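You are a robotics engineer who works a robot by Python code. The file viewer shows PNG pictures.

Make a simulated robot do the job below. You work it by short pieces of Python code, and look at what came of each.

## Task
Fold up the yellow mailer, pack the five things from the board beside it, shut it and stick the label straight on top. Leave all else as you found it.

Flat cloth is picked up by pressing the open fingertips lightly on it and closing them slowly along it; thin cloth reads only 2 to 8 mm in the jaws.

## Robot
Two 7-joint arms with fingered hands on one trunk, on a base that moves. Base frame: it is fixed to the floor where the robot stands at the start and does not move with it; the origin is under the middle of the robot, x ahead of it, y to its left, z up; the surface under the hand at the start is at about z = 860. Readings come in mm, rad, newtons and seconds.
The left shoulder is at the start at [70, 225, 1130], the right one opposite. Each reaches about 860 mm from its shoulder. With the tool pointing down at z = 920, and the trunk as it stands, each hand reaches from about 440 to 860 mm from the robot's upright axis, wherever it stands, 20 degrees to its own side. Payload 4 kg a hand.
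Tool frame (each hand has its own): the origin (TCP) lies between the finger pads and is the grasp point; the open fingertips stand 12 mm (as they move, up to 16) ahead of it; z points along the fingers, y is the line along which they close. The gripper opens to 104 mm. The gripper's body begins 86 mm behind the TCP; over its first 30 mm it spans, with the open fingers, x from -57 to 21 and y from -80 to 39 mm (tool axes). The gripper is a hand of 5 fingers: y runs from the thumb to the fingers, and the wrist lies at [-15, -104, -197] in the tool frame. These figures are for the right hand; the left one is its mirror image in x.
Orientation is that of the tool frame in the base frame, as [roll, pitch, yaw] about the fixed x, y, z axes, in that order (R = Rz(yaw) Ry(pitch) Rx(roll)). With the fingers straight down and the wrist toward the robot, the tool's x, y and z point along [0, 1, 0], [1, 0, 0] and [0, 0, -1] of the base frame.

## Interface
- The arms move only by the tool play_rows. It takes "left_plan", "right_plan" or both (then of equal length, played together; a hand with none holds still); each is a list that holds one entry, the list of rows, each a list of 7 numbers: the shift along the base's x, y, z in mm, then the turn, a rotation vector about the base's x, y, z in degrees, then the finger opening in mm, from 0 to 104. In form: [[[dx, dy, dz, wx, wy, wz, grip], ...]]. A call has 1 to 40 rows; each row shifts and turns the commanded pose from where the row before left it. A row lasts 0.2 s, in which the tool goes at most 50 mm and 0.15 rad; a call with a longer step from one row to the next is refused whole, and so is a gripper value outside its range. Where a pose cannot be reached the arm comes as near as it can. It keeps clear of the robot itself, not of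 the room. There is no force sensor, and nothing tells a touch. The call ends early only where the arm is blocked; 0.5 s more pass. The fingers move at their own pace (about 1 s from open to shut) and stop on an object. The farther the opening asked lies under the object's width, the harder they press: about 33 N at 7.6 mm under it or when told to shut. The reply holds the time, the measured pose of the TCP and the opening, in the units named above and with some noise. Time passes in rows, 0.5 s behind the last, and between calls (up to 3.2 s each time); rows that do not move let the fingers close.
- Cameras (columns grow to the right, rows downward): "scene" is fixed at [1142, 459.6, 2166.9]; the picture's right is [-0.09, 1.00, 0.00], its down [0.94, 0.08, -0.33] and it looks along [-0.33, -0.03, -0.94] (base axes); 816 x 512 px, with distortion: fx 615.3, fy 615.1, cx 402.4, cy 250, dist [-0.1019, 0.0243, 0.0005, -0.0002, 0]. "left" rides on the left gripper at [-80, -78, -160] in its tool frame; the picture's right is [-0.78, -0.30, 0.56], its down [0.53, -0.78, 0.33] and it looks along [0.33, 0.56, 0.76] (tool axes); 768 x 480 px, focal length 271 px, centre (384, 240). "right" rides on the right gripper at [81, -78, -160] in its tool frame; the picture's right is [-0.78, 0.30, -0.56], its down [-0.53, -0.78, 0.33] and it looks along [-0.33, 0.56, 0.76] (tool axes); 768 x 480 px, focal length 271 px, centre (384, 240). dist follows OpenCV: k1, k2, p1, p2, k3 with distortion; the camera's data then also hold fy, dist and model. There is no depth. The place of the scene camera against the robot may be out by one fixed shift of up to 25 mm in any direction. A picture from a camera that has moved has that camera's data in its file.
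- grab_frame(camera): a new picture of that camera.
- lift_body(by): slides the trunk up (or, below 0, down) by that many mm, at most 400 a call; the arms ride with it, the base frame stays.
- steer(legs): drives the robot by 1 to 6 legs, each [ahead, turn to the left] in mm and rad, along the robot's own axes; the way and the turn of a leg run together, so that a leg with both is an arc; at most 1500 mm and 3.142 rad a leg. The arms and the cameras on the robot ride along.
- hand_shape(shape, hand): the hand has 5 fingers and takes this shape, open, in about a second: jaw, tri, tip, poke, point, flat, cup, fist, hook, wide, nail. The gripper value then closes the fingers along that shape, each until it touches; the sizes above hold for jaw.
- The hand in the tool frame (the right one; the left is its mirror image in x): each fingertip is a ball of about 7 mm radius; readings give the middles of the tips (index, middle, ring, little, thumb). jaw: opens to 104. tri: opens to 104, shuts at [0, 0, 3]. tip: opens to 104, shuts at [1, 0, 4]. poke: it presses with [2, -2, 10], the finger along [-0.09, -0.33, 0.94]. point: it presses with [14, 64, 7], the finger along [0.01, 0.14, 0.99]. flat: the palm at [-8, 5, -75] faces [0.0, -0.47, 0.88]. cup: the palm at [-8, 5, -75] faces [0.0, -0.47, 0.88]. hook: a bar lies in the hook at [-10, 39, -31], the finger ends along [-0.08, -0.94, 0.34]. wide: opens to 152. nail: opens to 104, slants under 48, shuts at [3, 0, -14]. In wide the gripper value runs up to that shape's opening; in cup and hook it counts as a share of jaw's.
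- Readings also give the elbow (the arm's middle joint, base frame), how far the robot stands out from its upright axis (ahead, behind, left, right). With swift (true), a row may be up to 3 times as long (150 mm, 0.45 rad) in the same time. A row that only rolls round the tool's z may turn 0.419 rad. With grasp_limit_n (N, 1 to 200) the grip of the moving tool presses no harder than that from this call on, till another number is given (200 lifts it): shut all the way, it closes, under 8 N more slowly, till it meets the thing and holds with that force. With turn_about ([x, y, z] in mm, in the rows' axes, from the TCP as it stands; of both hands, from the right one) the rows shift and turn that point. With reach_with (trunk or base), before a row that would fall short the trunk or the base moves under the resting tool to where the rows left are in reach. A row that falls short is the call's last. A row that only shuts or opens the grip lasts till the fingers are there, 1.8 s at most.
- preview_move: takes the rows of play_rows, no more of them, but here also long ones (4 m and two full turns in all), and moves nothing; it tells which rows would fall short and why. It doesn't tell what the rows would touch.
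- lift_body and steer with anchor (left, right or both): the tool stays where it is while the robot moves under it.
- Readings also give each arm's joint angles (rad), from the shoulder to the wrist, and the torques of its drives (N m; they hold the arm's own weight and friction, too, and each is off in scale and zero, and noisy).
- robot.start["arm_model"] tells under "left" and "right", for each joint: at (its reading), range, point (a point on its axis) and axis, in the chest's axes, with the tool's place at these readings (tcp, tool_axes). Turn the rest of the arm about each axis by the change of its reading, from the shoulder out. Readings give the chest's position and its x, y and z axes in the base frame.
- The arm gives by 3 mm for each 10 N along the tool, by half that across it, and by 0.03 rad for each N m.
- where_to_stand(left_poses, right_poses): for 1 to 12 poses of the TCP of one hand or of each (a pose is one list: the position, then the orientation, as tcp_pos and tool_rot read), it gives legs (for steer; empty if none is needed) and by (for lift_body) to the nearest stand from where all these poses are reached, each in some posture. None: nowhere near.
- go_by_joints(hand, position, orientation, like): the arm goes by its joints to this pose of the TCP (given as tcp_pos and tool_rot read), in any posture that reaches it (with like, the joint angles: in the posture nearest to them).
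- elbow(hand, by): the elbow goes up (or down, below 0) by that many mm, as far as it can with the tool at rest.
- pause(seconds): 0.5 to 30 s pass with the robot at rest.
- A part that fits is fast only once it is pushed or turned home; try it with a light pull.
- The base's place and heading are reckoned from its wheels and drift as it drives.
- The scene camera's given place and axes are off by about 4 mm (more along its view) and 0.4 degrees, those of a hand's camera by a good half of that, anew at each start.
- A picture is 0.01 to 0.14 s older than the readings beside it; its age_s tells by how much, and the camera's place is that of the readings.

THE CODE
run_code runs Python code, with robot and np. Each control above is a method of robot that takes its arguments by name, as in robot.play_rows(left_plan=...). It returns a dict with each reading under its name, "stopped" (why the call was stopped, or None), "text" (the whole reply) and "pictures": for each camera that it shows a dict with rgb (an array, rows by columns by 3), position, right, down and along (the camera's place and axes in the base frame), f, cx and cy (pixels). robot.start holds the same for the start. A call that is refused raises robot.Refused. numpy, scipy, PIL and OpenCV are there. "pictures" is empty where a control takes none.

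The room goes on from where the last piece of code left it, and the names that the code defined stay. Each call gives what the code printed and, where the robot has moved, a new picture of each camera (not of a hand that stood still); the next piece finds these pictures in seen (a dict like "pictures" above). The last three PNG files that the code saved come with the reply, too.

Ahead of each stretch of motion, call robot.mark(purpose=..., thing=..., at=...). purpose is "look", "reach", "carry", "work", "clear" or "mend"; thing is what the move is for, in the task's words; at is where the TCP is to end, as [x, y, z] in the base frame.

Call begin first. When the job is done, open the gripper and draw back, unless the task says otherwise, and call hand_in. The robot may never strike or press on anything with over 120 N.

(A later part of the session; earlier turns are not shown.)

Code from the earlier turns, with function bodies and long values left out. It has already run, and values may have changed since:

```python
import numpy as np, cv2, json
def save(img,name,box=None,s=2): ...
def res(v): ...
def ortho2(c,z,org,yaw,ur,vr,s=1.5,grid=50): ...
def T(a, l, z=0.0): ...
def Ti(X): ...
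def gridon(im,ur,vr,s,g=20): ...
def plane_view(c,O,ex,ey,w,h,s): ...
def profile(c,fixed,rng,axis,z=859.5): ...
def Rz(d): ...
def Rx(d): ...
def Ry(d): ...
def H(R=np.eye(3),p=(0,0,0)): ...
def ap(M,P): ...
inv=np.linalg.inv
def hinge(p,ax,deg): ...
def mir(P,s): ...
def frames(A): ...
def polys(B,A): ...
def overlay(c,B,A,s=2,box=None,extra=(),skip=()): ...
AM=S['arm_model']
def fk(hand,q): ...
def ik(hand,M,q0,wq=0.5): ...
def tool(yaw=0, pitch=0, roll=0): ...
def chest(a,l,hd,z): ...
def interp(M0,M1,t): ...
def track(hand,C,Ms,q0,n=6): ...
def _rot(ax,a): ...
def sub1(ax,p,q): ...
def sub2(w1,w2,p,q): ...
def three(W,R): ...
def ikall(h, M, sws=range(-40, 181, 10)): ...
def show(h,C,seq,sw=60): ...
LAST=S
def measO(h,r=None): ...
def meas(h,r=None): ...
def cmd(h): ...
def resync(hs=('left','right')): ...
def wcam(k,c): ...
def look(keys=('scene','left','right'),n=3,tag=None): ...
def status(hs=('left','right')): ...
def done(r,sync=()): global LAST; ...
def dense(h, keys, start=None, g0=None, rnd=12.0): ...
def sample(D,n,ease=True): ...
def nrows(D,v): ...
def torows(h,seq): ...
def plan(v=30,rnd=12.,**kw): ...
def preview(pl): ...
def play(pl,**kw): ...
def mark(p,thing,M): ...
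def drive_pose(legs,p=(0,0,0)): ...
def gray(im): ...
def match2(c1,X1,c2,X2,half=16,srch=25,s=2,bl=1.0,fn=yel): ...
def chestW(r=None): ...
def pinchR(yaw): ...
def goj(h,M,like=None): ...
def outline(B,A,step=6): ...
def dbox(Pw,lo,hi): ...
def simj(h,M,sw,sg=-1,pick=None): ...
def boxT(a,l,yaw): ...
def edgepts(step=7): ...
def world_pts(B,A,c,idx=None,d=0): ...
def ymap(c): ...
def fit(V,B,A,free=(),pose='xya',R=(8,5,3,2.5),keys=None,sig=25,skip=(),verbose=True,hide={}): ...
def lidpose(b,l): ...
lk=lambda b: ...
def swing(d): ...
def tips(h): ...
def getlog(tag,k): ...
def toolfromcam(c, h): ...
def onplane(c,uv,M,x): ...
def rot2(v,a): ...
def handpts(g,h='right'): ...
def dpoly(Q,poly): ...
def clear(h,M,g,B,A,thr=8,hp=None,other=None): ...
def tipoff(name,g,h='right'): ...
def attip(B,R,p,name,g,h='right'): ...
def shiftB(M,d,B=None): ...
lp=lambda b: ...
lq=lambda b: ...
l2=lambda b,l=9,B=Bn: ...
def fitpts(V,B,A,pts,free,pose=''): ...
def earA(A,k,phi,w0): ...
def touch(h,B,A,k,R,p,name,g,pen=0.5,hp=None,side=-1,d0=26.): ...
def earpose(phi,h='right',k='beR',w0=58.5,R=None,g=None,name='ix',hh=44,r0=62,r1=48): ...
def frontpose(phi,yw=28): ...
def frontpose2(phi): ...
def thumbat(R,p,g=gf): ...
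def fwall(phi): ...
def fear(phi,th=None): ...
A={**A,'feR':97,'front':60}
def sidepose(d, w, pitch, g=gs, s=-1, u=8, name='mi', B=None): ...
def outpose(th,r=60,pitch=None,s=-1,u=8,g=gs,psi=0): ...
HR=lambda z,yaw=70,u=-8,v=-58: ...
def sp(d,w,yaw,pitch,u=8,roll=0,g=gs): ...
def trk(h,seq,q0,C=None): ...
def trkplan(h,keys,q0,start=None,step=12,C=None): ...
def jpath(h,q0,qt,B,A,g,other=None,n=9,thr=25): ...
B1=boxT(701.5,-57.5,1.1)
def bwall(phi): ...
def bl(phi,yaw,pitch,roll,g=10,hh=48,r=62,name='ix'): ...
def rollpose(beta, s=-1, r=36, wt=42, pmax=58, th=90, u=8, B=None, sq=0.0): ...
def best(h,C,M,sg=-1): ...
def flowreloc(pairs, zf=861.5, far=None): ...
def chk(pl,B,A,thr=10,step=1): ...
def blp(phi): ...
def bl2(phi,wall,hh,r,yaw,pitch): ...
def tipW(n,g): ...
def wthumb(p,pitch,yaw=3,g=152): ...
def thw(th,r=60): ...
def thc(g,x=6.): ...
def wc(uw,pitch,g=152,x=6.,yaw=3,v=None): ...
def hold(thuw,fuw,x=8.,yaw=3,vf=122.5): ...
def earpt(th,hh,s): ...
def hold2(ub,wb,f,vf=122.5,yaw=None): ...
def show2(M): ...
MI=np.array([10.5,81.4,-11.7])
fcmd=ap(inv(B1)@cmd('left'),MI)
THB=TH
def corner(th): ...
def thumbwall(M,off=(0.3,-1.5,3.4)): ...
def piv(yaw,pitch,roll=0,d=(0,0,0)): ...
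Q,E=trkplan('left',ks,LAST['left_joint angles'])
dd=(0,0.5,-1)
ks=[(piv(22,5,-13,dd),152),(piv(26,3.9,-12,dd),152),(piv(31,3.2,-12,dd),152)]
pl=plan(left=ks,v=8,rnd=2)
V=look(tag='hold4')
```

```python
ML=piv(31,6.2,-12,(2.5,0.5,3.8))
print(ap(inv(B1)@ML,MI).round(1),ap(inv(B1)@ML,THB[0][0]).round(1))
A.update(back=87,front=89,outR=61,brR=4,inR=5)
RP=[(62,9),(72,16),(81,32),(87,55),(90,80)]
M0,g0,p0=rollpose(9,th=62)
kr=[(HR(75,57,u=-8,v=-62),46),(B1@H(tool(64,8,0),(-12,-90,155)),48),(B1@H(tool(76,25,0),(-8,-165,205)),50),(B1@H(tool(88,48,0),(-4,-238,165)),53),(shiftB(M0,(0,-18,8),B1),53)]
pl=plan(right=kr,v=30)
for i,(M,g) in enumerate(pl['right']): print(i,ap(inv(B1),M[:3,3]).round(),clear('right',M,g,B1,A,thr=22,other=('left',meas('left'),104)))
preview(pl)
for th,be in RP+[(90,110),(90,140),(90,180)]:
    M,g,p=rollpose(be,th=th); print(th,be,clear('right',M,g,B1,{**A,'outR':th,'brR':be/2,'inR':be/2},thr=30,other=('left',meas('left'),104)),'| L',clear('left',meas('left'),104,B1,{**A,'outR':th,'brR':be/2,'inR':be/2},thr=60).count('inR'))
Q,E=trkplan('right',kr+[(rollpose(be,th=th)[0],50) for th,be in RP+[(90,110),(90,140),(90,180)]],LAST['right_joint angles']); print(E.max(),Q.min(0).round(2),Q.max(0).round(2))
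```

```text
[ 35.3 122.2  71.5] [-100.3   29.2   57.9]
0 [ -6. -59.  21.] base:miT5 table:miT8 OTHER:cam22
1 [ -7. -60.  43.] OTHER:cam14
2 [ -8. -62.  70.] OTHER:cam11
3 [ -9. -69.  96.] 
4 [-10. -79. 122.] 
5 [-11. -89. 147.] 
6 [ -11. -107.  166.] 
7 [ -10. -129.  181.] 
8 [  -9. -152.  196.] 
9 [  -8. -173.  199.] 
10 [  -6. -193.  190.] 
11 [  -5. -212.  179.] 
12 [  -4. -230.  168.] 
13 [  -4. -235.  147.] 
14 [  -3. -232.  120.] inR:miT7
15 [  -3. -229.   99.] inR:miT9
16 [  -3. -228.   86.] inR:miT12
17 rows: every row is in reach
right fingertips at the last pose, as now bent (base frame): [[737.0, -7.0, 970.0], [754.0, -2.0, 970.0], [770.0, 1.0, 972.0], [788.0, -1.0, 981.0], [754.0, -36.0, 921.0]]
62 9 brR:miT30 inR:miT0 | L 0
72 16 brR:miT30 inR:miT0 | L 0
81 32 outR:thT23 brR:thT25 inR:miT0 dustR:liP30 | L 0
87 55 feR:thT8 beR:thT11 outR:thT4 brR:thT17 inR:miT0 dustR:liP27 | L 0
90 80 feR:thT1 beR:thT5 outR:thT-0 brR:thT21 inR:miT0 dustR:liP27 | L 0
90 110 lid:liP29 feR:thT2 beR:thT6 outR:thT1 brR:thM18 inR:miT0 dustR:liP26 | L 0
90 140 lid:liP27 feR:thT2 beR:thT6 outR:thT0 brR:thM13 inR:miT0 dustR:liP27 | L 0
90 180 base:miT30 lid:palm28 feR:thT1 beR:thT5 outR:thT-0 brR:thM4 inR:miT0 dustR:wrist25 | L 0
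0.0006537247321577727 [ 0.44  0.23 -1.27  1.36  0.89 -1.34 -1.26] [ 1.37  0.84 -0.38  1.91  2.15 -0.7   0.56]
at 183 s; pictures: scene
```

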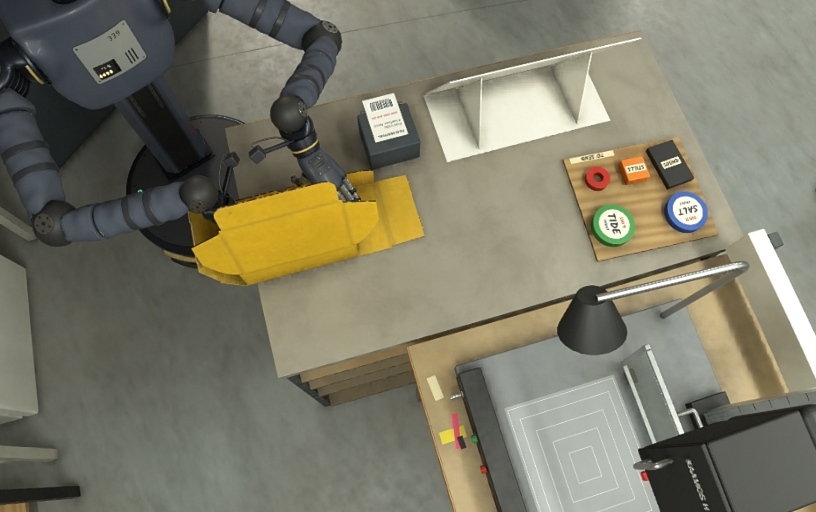

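```python
kr=[(HR(70,62,u=-6,v=-66),46),(B1@H(tool(70,8,0),(-10,-95,155)),48),(B1@H(tool(80,25,0),(-8,-168,208)),50),(B1@H(tool(88,48,0),(-4,-247,168)),53),(shiftB(M0,(0,-22,8),B1),53)]
pl=plan(right=kr,v=30); pl['right']=[(cmd('right'),44)]*2+pl['right']
c0=cmd('left'); pl['left']=[(interp(c0,ML,min(1,(i+1)/3)),152) for i in range(len(pl['right']))]
print([clear('right',M,g,B1,A,thr=14,other=('left',shiftB(ML,(0,0,9),B1),104)) for M,g in pl['right']])
mark('reach','right side wall of the mailer, to roll it in',kr[-1][0])
r=play(pl); status(); print(ap(inv(B1),tips('left')).round(1),LAST['left_fingertips'])
V=look(tag='preroll')
save(overlay(V['scene'],B1,A,s=3,box=(100,100,500,400)),'a.png',s=1)
save(overlay(V['right'],B1,A,s=1.5),'b.png',s=1)
save(overlay(V['left'],B1,A,s=1.5),'c.png',s=1)
```

```text
['base:miT-7 table:miT-4', 'base:miT-7 table:miT-4', 'base:miT5 table:miT8', 'OTHER:cam13', '', '', '', '', '', '', '', '', '', '', '', '', 'inR:miT12', 'inR:miT14', '']
t 187.1 stopped None
left T [673.1  10.8 920.8] err [ 0.  -1.4  6.1] rot err [-0.9  0.3  0. ] grip 152.0 q [ 0.87  0.67 -0.71  1.84  0.59 -1.45  1.  ] elbow [282. 106. 971.]
right T [ 700.7 -287.1  947.2] err [-3.   1.5 -0.4] rot err [ 0.3 -0.1 -0. ] grip 51.8 q [ 0.42  0.64 -0.39  1.7   2.2  -0.83 -1.29] elbow [ 492. -708.  892.]
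[[  42.9  107.8   81.7]
 [  35.2  122.6   78.6]
 [  26.7  137.    78.3]
 [   8.9  152.4   92.8]
 [-101.2   27.7   66. ]] [[-5.8, 81.8, -13.6], [11.1, 82.5, -14.0], [27.6, 82.6, -17.3], [46.2, 76.7, -36.9], [-0.1, -83.8, -14.6]]
at 187 s; pictures: scene, right, left, a.png, b.png, c.png
```

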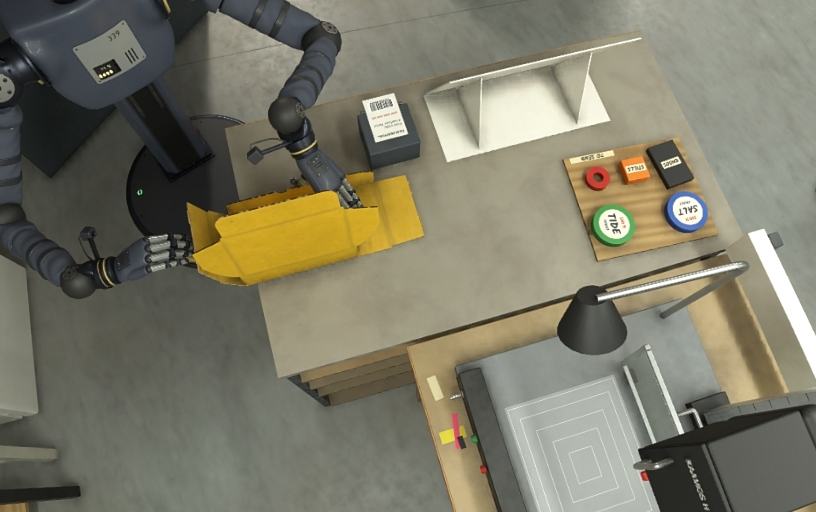

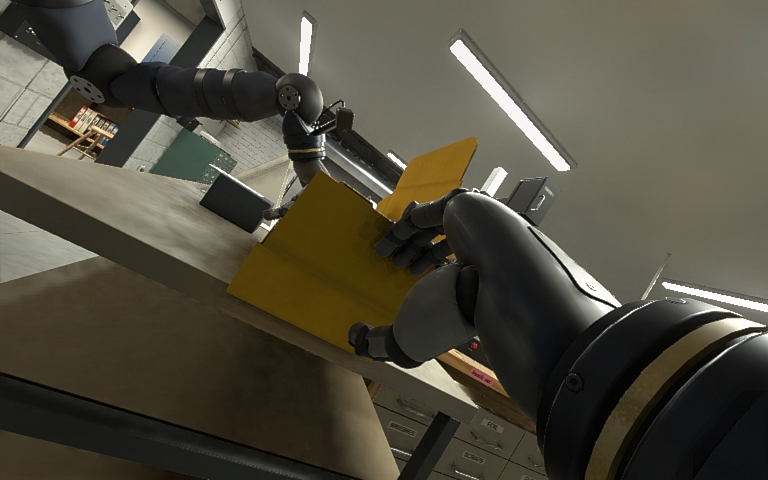

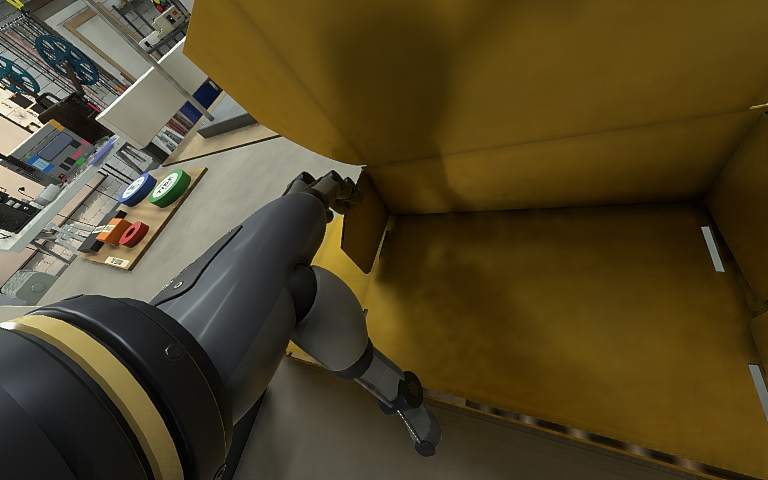

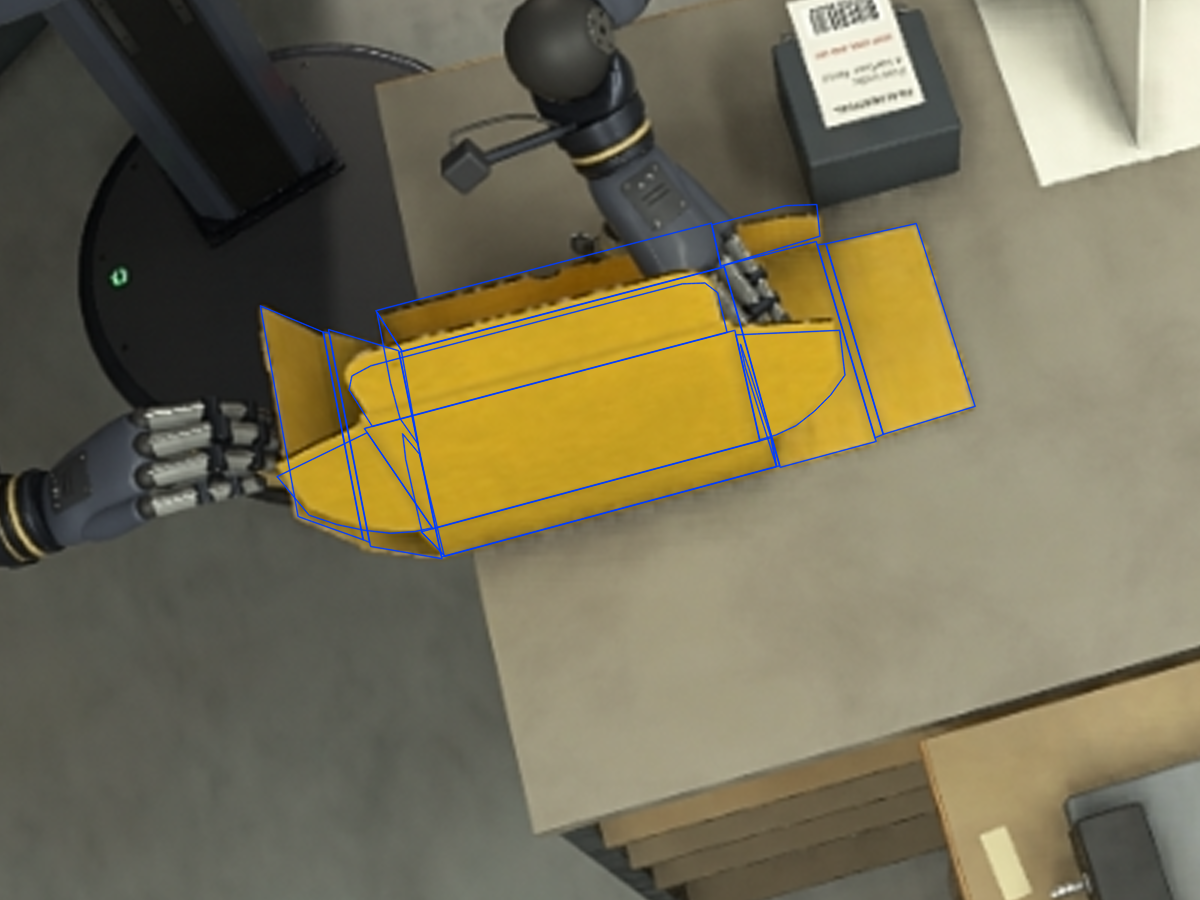

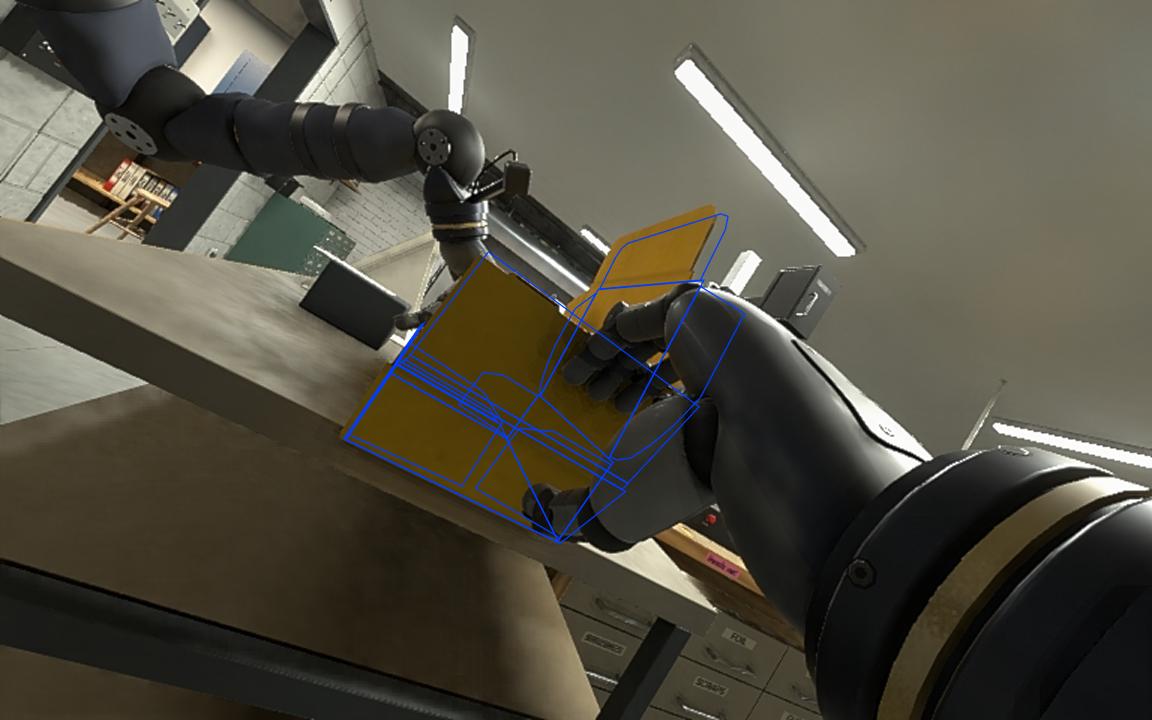

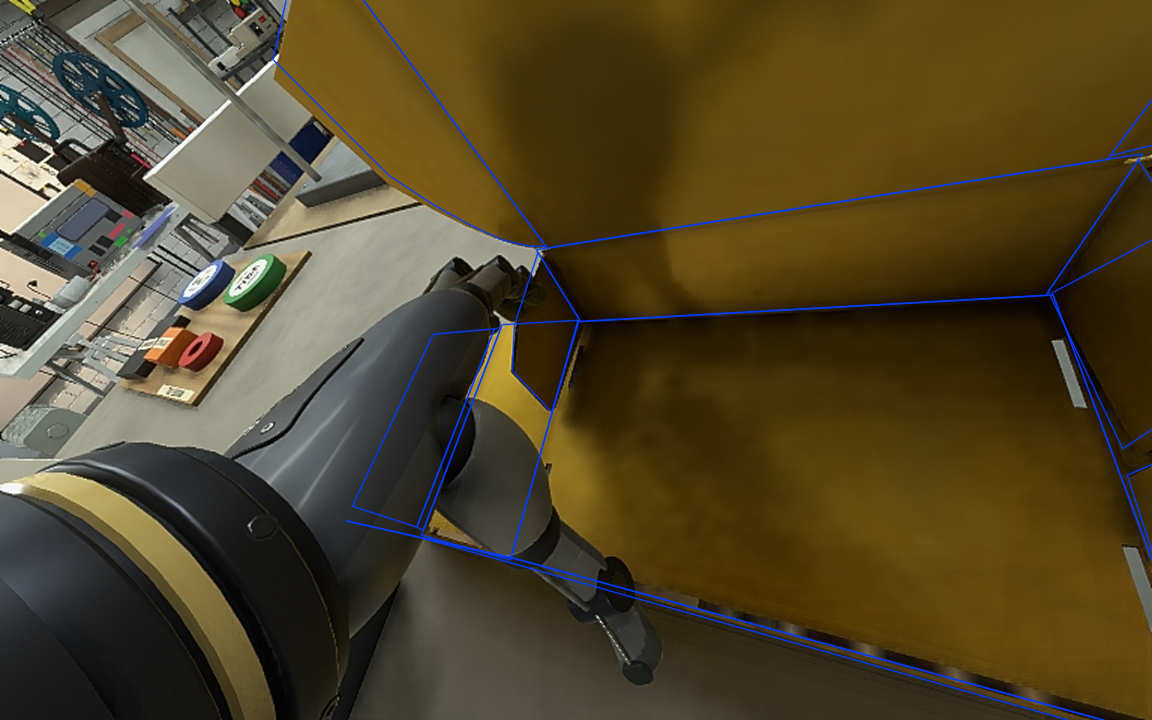

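```python
ML=piv(31,7.4,-12,(1.8,0.5,6.0))
kr=[(shiftB(rollpose(be,th=th)[0],(2,-1,0),B1),53) for th,be in ((62,9),(72,16),(81,30),(85,44))]
pl=plan(right=kr,v=13,rnd=6); n=len(pl['right']); c0=cmd('left'); pl['left']=[(interp(c0,ML,min(1,(i+1)/2)),152) for i in range(n)]
mark('work','right side wall of the mailer, rolling it in',kr[-1][0])
r=play(pl); status(); print(ap(inv(B1),tips('left')).round(1)); print(ap(inv(B1),tips('right')).round(1))
A.update(outR=85,brR=22,inR=22,back=86.5,front=90)
V=look(tag='roll1')
save(overlay(V['scene'],B1,A,s=4,box=(130,140,430,340)),'a.png',s=1)
save(overlay(V['right'],B1,A,s=1.5),'b.png',s=1)
save(overlay(V['left'],B1,A,s=1.5),'c.png',s=1)
```

```text
t 189.6 stopped None
left T [674.4  12.1 916.5] err [1.2 0.2 1.3] rot err [-0.2 -0.2 -0. ] grip 152.0 q [ 0.84  0.68 -0.71  1.87  0.55 -1.42  1.01] elbow [275. 109. 965.]
right T [ 703.6 -198.3  950.6] err [-0.1  1.4  0.3] rot err [ 0.5  0.1 -0.4] grip 51.1 q [ 0.57  0.48 -0.55  1.61  2.07 -0.72 -1.23] elbow [ 521. -645.  888.]
[[  43.6  108.5   80.2]
 [  36.   123.3   77.1]
 [  27.5  137.8   76.9]
 [   9.3  152.9   91.2]
 [-101.6   31.4   58.5]]
[[  -6.6 -120.6  113.7]
 [  10.5 -119.5  116.5]
 [  26.3 -123.6  117. ]
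 [  43.  -132.4  126.2]
 [  -0.4 -156.1   58.7]]
at 190 s; pictures: scene, right, left, a.png, b.png, c.png
```

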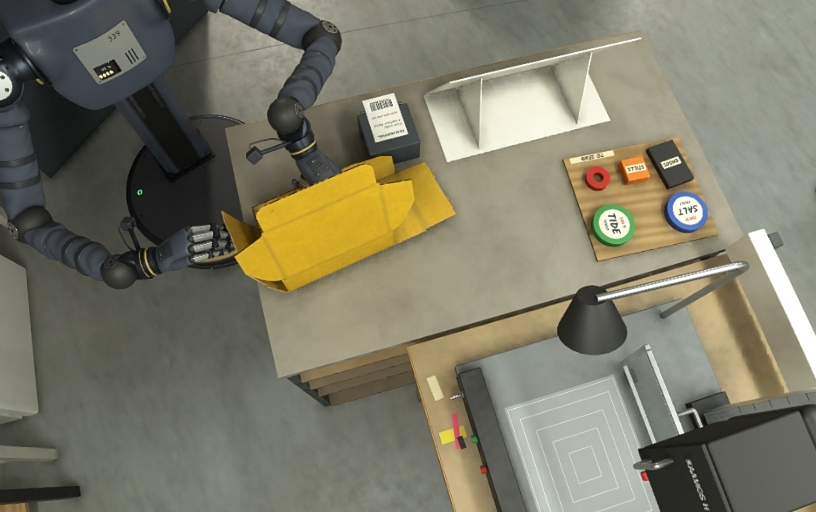

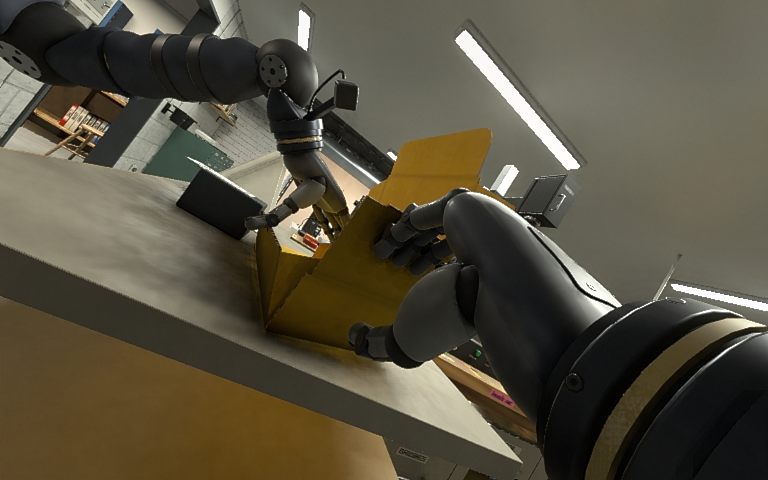

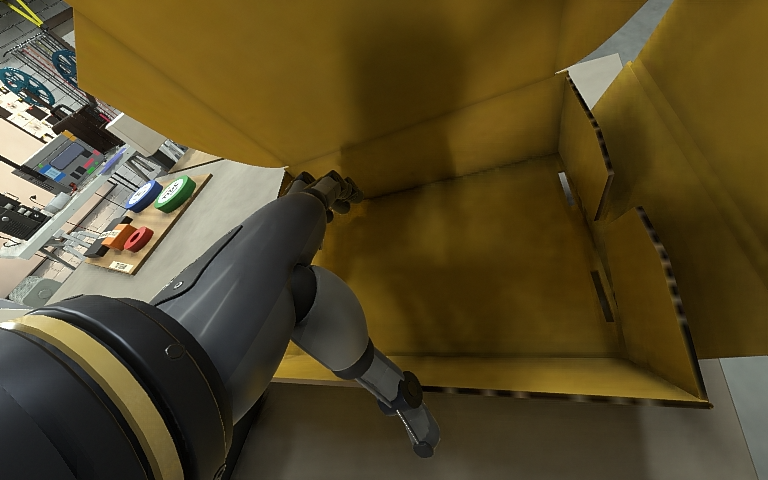

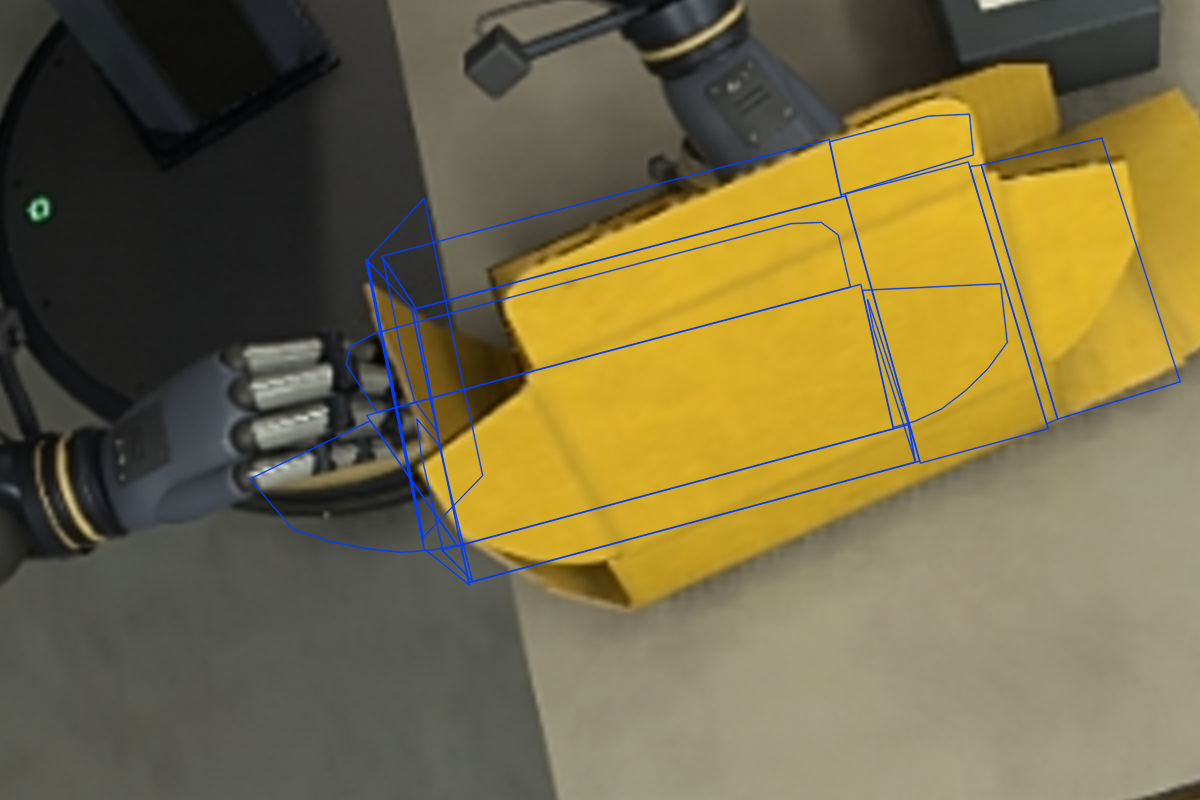

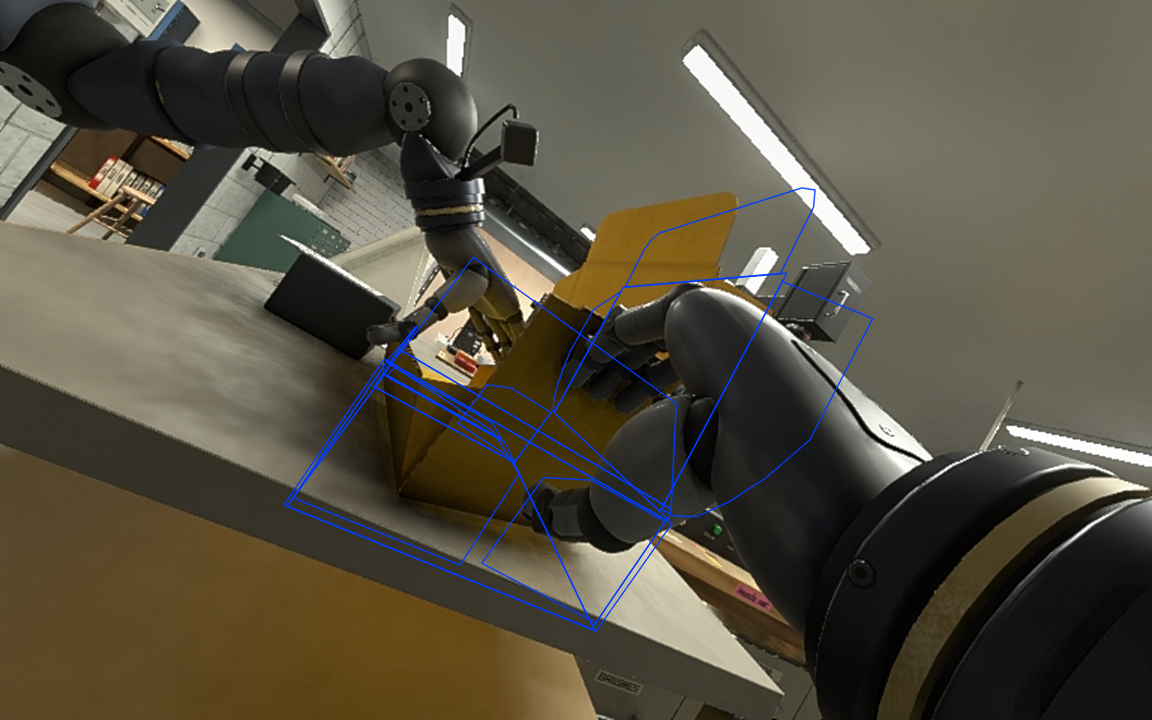

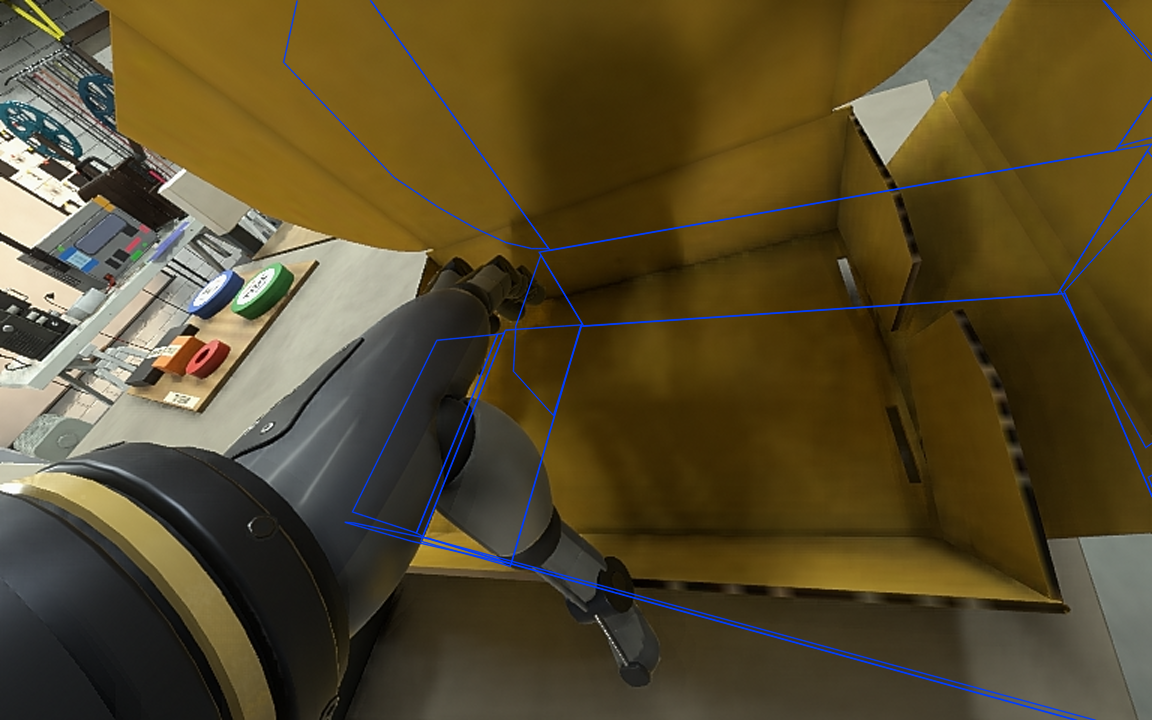

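```python
S=lambda x,y:(130+x/4-.375,140+y/4-.375); Lp=lambda x,y:(x/1.5-.17,y/1.5-.17)
pts=[('scene','base',(84.7,-128.7),S(633,607)),('scene','outR',(86,-202.8),S(548,589)),('scene','inR',(-79.5,-282),S(364,284)),('scene','front',(-155.5,-126.2),S(489,270)),('scene','feL',(-141,206.5),S(1047,65)),('scene','inL',(-79.5,282),S(1177,89)),
('scene','dustL',(295,183.3),S(1127,161)),('scene','dustR',(295,-183.3),S(425,458)),('scene','lid',(324.1,-118),S(527,385)),('scene','lid',(324.1,118),S(985,172)),('scene','back',(158.4,-126.2),S(607,561)),
('left','base',(83,-125),Lp(836,229)),('left','base',(-83,-125),Lp(938,536)),('left','back',(158.4,-126.2),Lp(853,106)),('left','front',(-155.5,-126.2),Lp(1066,609)),('left','back',(158.4,126.2),Lp(428,252)),('left','outR',(86,-202.8),Lp(940,93)),('left','dustL',(295,183.3),Lp(117,131)),('left','beR',(141.7,-206),Lp(917,258)),('left','feR',(-141.7,-206),Lp(958,312)),
('right','base',(-84.7,-128.7),Lp(400,494)),('right','inR',(-79.5,-282),Lp(551,295))]
B2,A2=fitpts(V,boxT(705,5,11),{**A,'outR':62,'brR':4,'inR':4,'back':95,'front':78},pts,['back','lid','front','outR','inR','dustR','dustL','feL','beR','feR'],'xyzrpa')
save(overlay(V['scene'],B2,A2,s=4,box=(190,100,490,320)),'a.png',s=1)
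save(V['scene']['rgb'],'b.png',box=(190,80,490,320),s=4)
save(overlay(V['right'],B2,A2,s=3,box=(150,100,550,400)),'c.png',s=1)
print(ap(inv(B2),tips('left')).round(1)); print(ap(inv(B2),tips('right')).round(1)); print(LAST['left_joint torques'],LAST['right_joint torques'])
```

```text
box [726.1  12.  869.8] rpy [ 0.1 -7.1 10.8] {'back': 85.4, 'lid': 11.6, 'front': 74.0, 'outR': 66.6, 'inR': 3.5, 'dustR': 5.0, 'dustL': 1.1, 'feL': 5.6, 'beR': 87.4, 'feR': 88.5} res [-0.8  0.6  0.2 -0.8  0.1 -0.8 -0.7  1.1 -0.7  0.4 -0.2 -0.3 -0.6 -1.  -3.4  0.8 -0.2 -1.5  2.4  0.6 -0.   0.6  1.2  1.   2.3  0.4 -0.8  0.3 -2.5  0.3 -0.8  0.9  0.6  1.  -0.6 -0.7 -0.1 -0.5  0.2
  1.4  2.   2.7  3.3 -2.2]
[[  32.7   36.1   68. ]
 [  27.4   51.9   65.6]
 [  21.4   67.7   66. ]
 [   7.9   85.7   82.1]
 [-124.8  -15.6   65.9]]
[[ -50.4 -181.3  112.4]
 [ -33.1 -183.1  113.1]
 [ -18.3 -189.8  111.8]
 [  -2.3 -201.2  119. ]
 [ -57.  -217.4   57.9]]
[15.64, 0.8, 6.65, 5.44, -0.09, 1.33, 0.48] [13.44, -0.66, 4.99, 5.08, 0.64, 0.17, 0.05]
at 190 s; pictures: a.png, b.png, c.png
```

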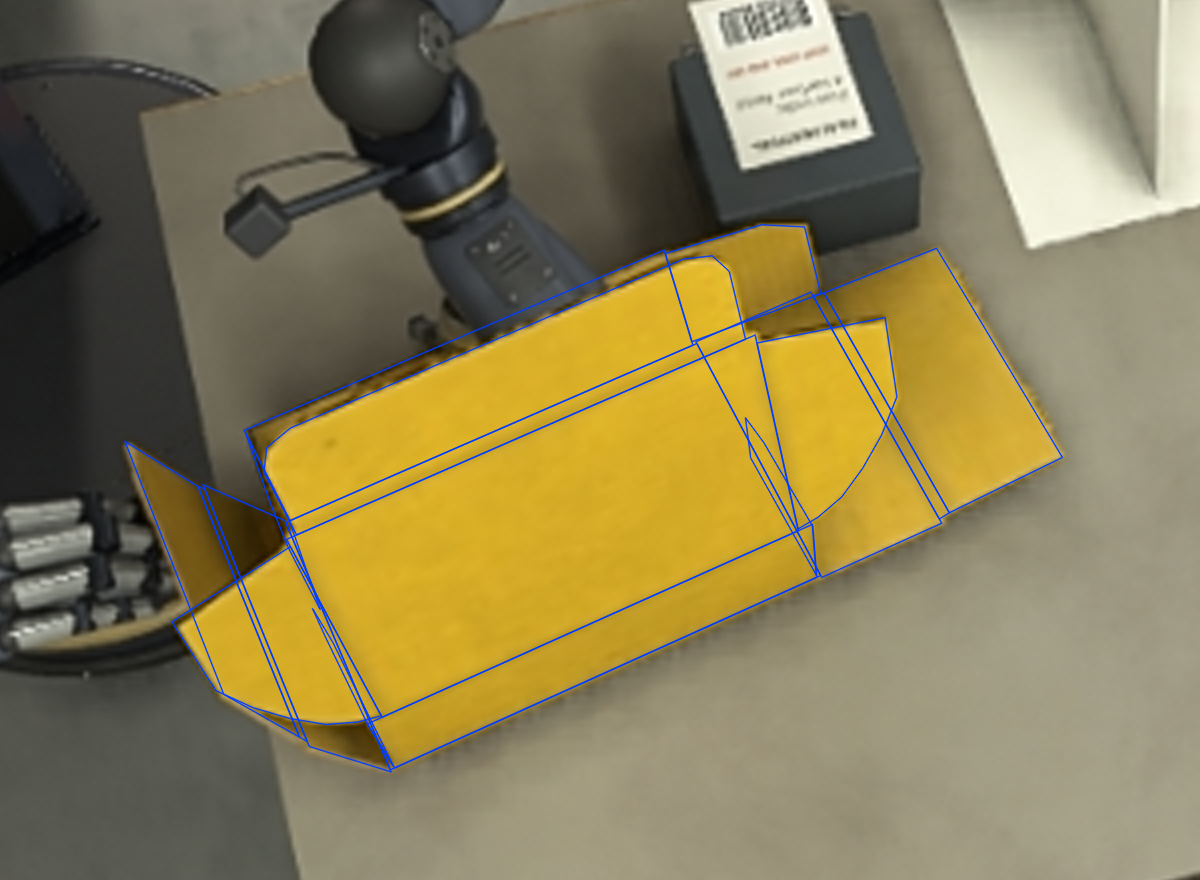

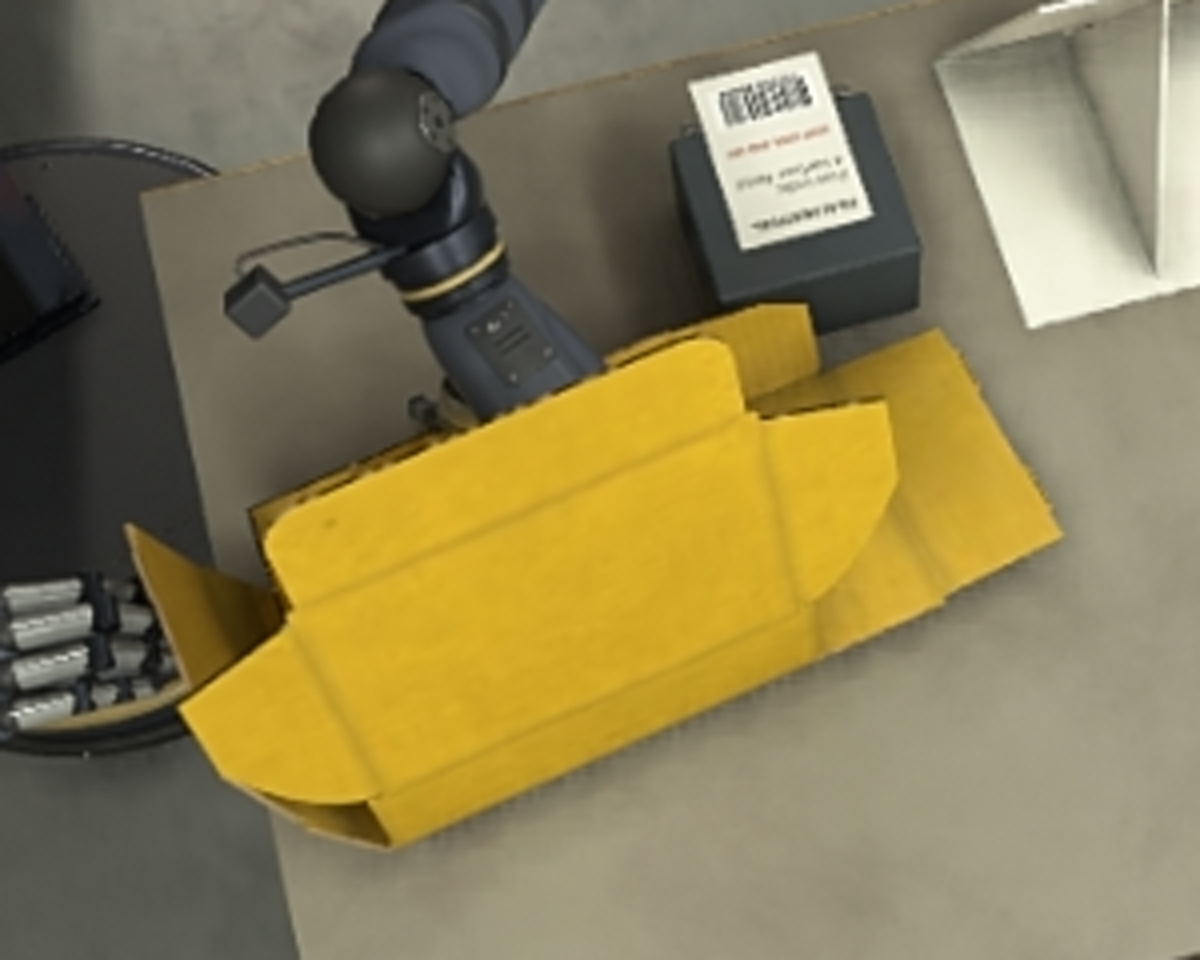

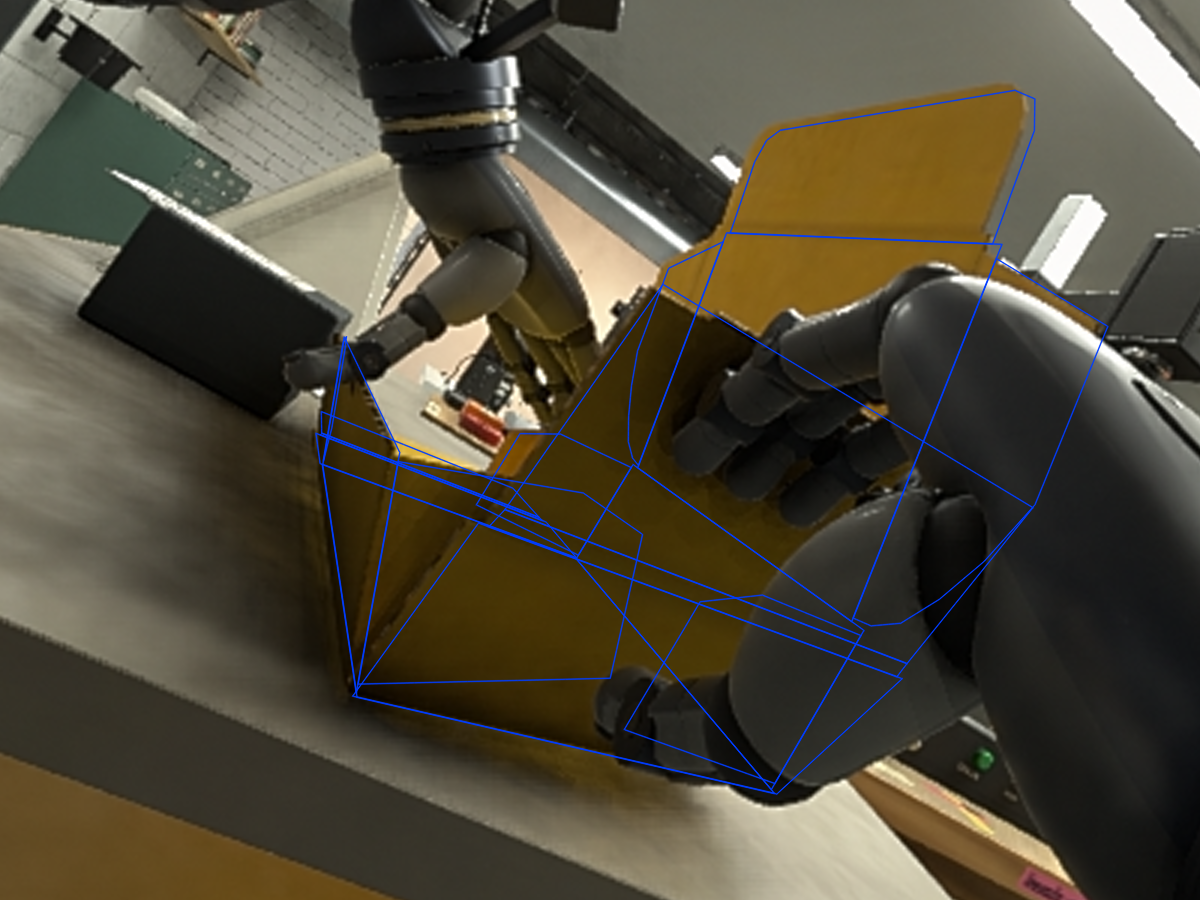

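```python
Bt,At=B2,A2
kl=[(shiftB(cmd('left'),(-2,0,18),B1),152),(shiftB(cmd('left'),(-6,0,42),B1),152)]
kr=[(shiftB(cmd('right'),(0,-10,0),B1),53),(shiftB(cmd('right'),(2,-24,2),B1),53)]
for M,g in kl: print(clear('left',M,104,Bt,At,thr=20))
pl=plan(left=kl,right=kr,v=7,rnd=4)
mark('mend','mailer, pushed out of place and tipped',kl[-1][0])
r=play(pl); status()
V=look(tag='settle')
save(V['scene']['rgb'],'b.png',box=(190,100,490,320),s=4)
save(V['left']['rgb'],'a.png',s=1.5)
save(V['right']['rgb'],'c.png',s=1.5)
```

```text
front:thT-7
front:thT12
t 192.9 stopped None
left T [669.1  11.  958.5] err [ 2.2 -0.5  1.3] rot err [-0.1 -0.3  0.3] grip 151.9 q [ 0.91  0.68 -0.68  1.9   0.6  -1.52  1.  ] elbow [287. 110. 983.]
right T [ 704.2 -220.1  951.6] err [-2.6  2.8 -0.7] rot err [0.2 0.  0.1] grip 52.9 q [ 0.54  0.52 -0.51  1.64  2.09 -0.75 -1.23] elbow [ 515. -659.  890.]
at 193 s; pictures: scene, right, left, b.png, a.png, c.png
```

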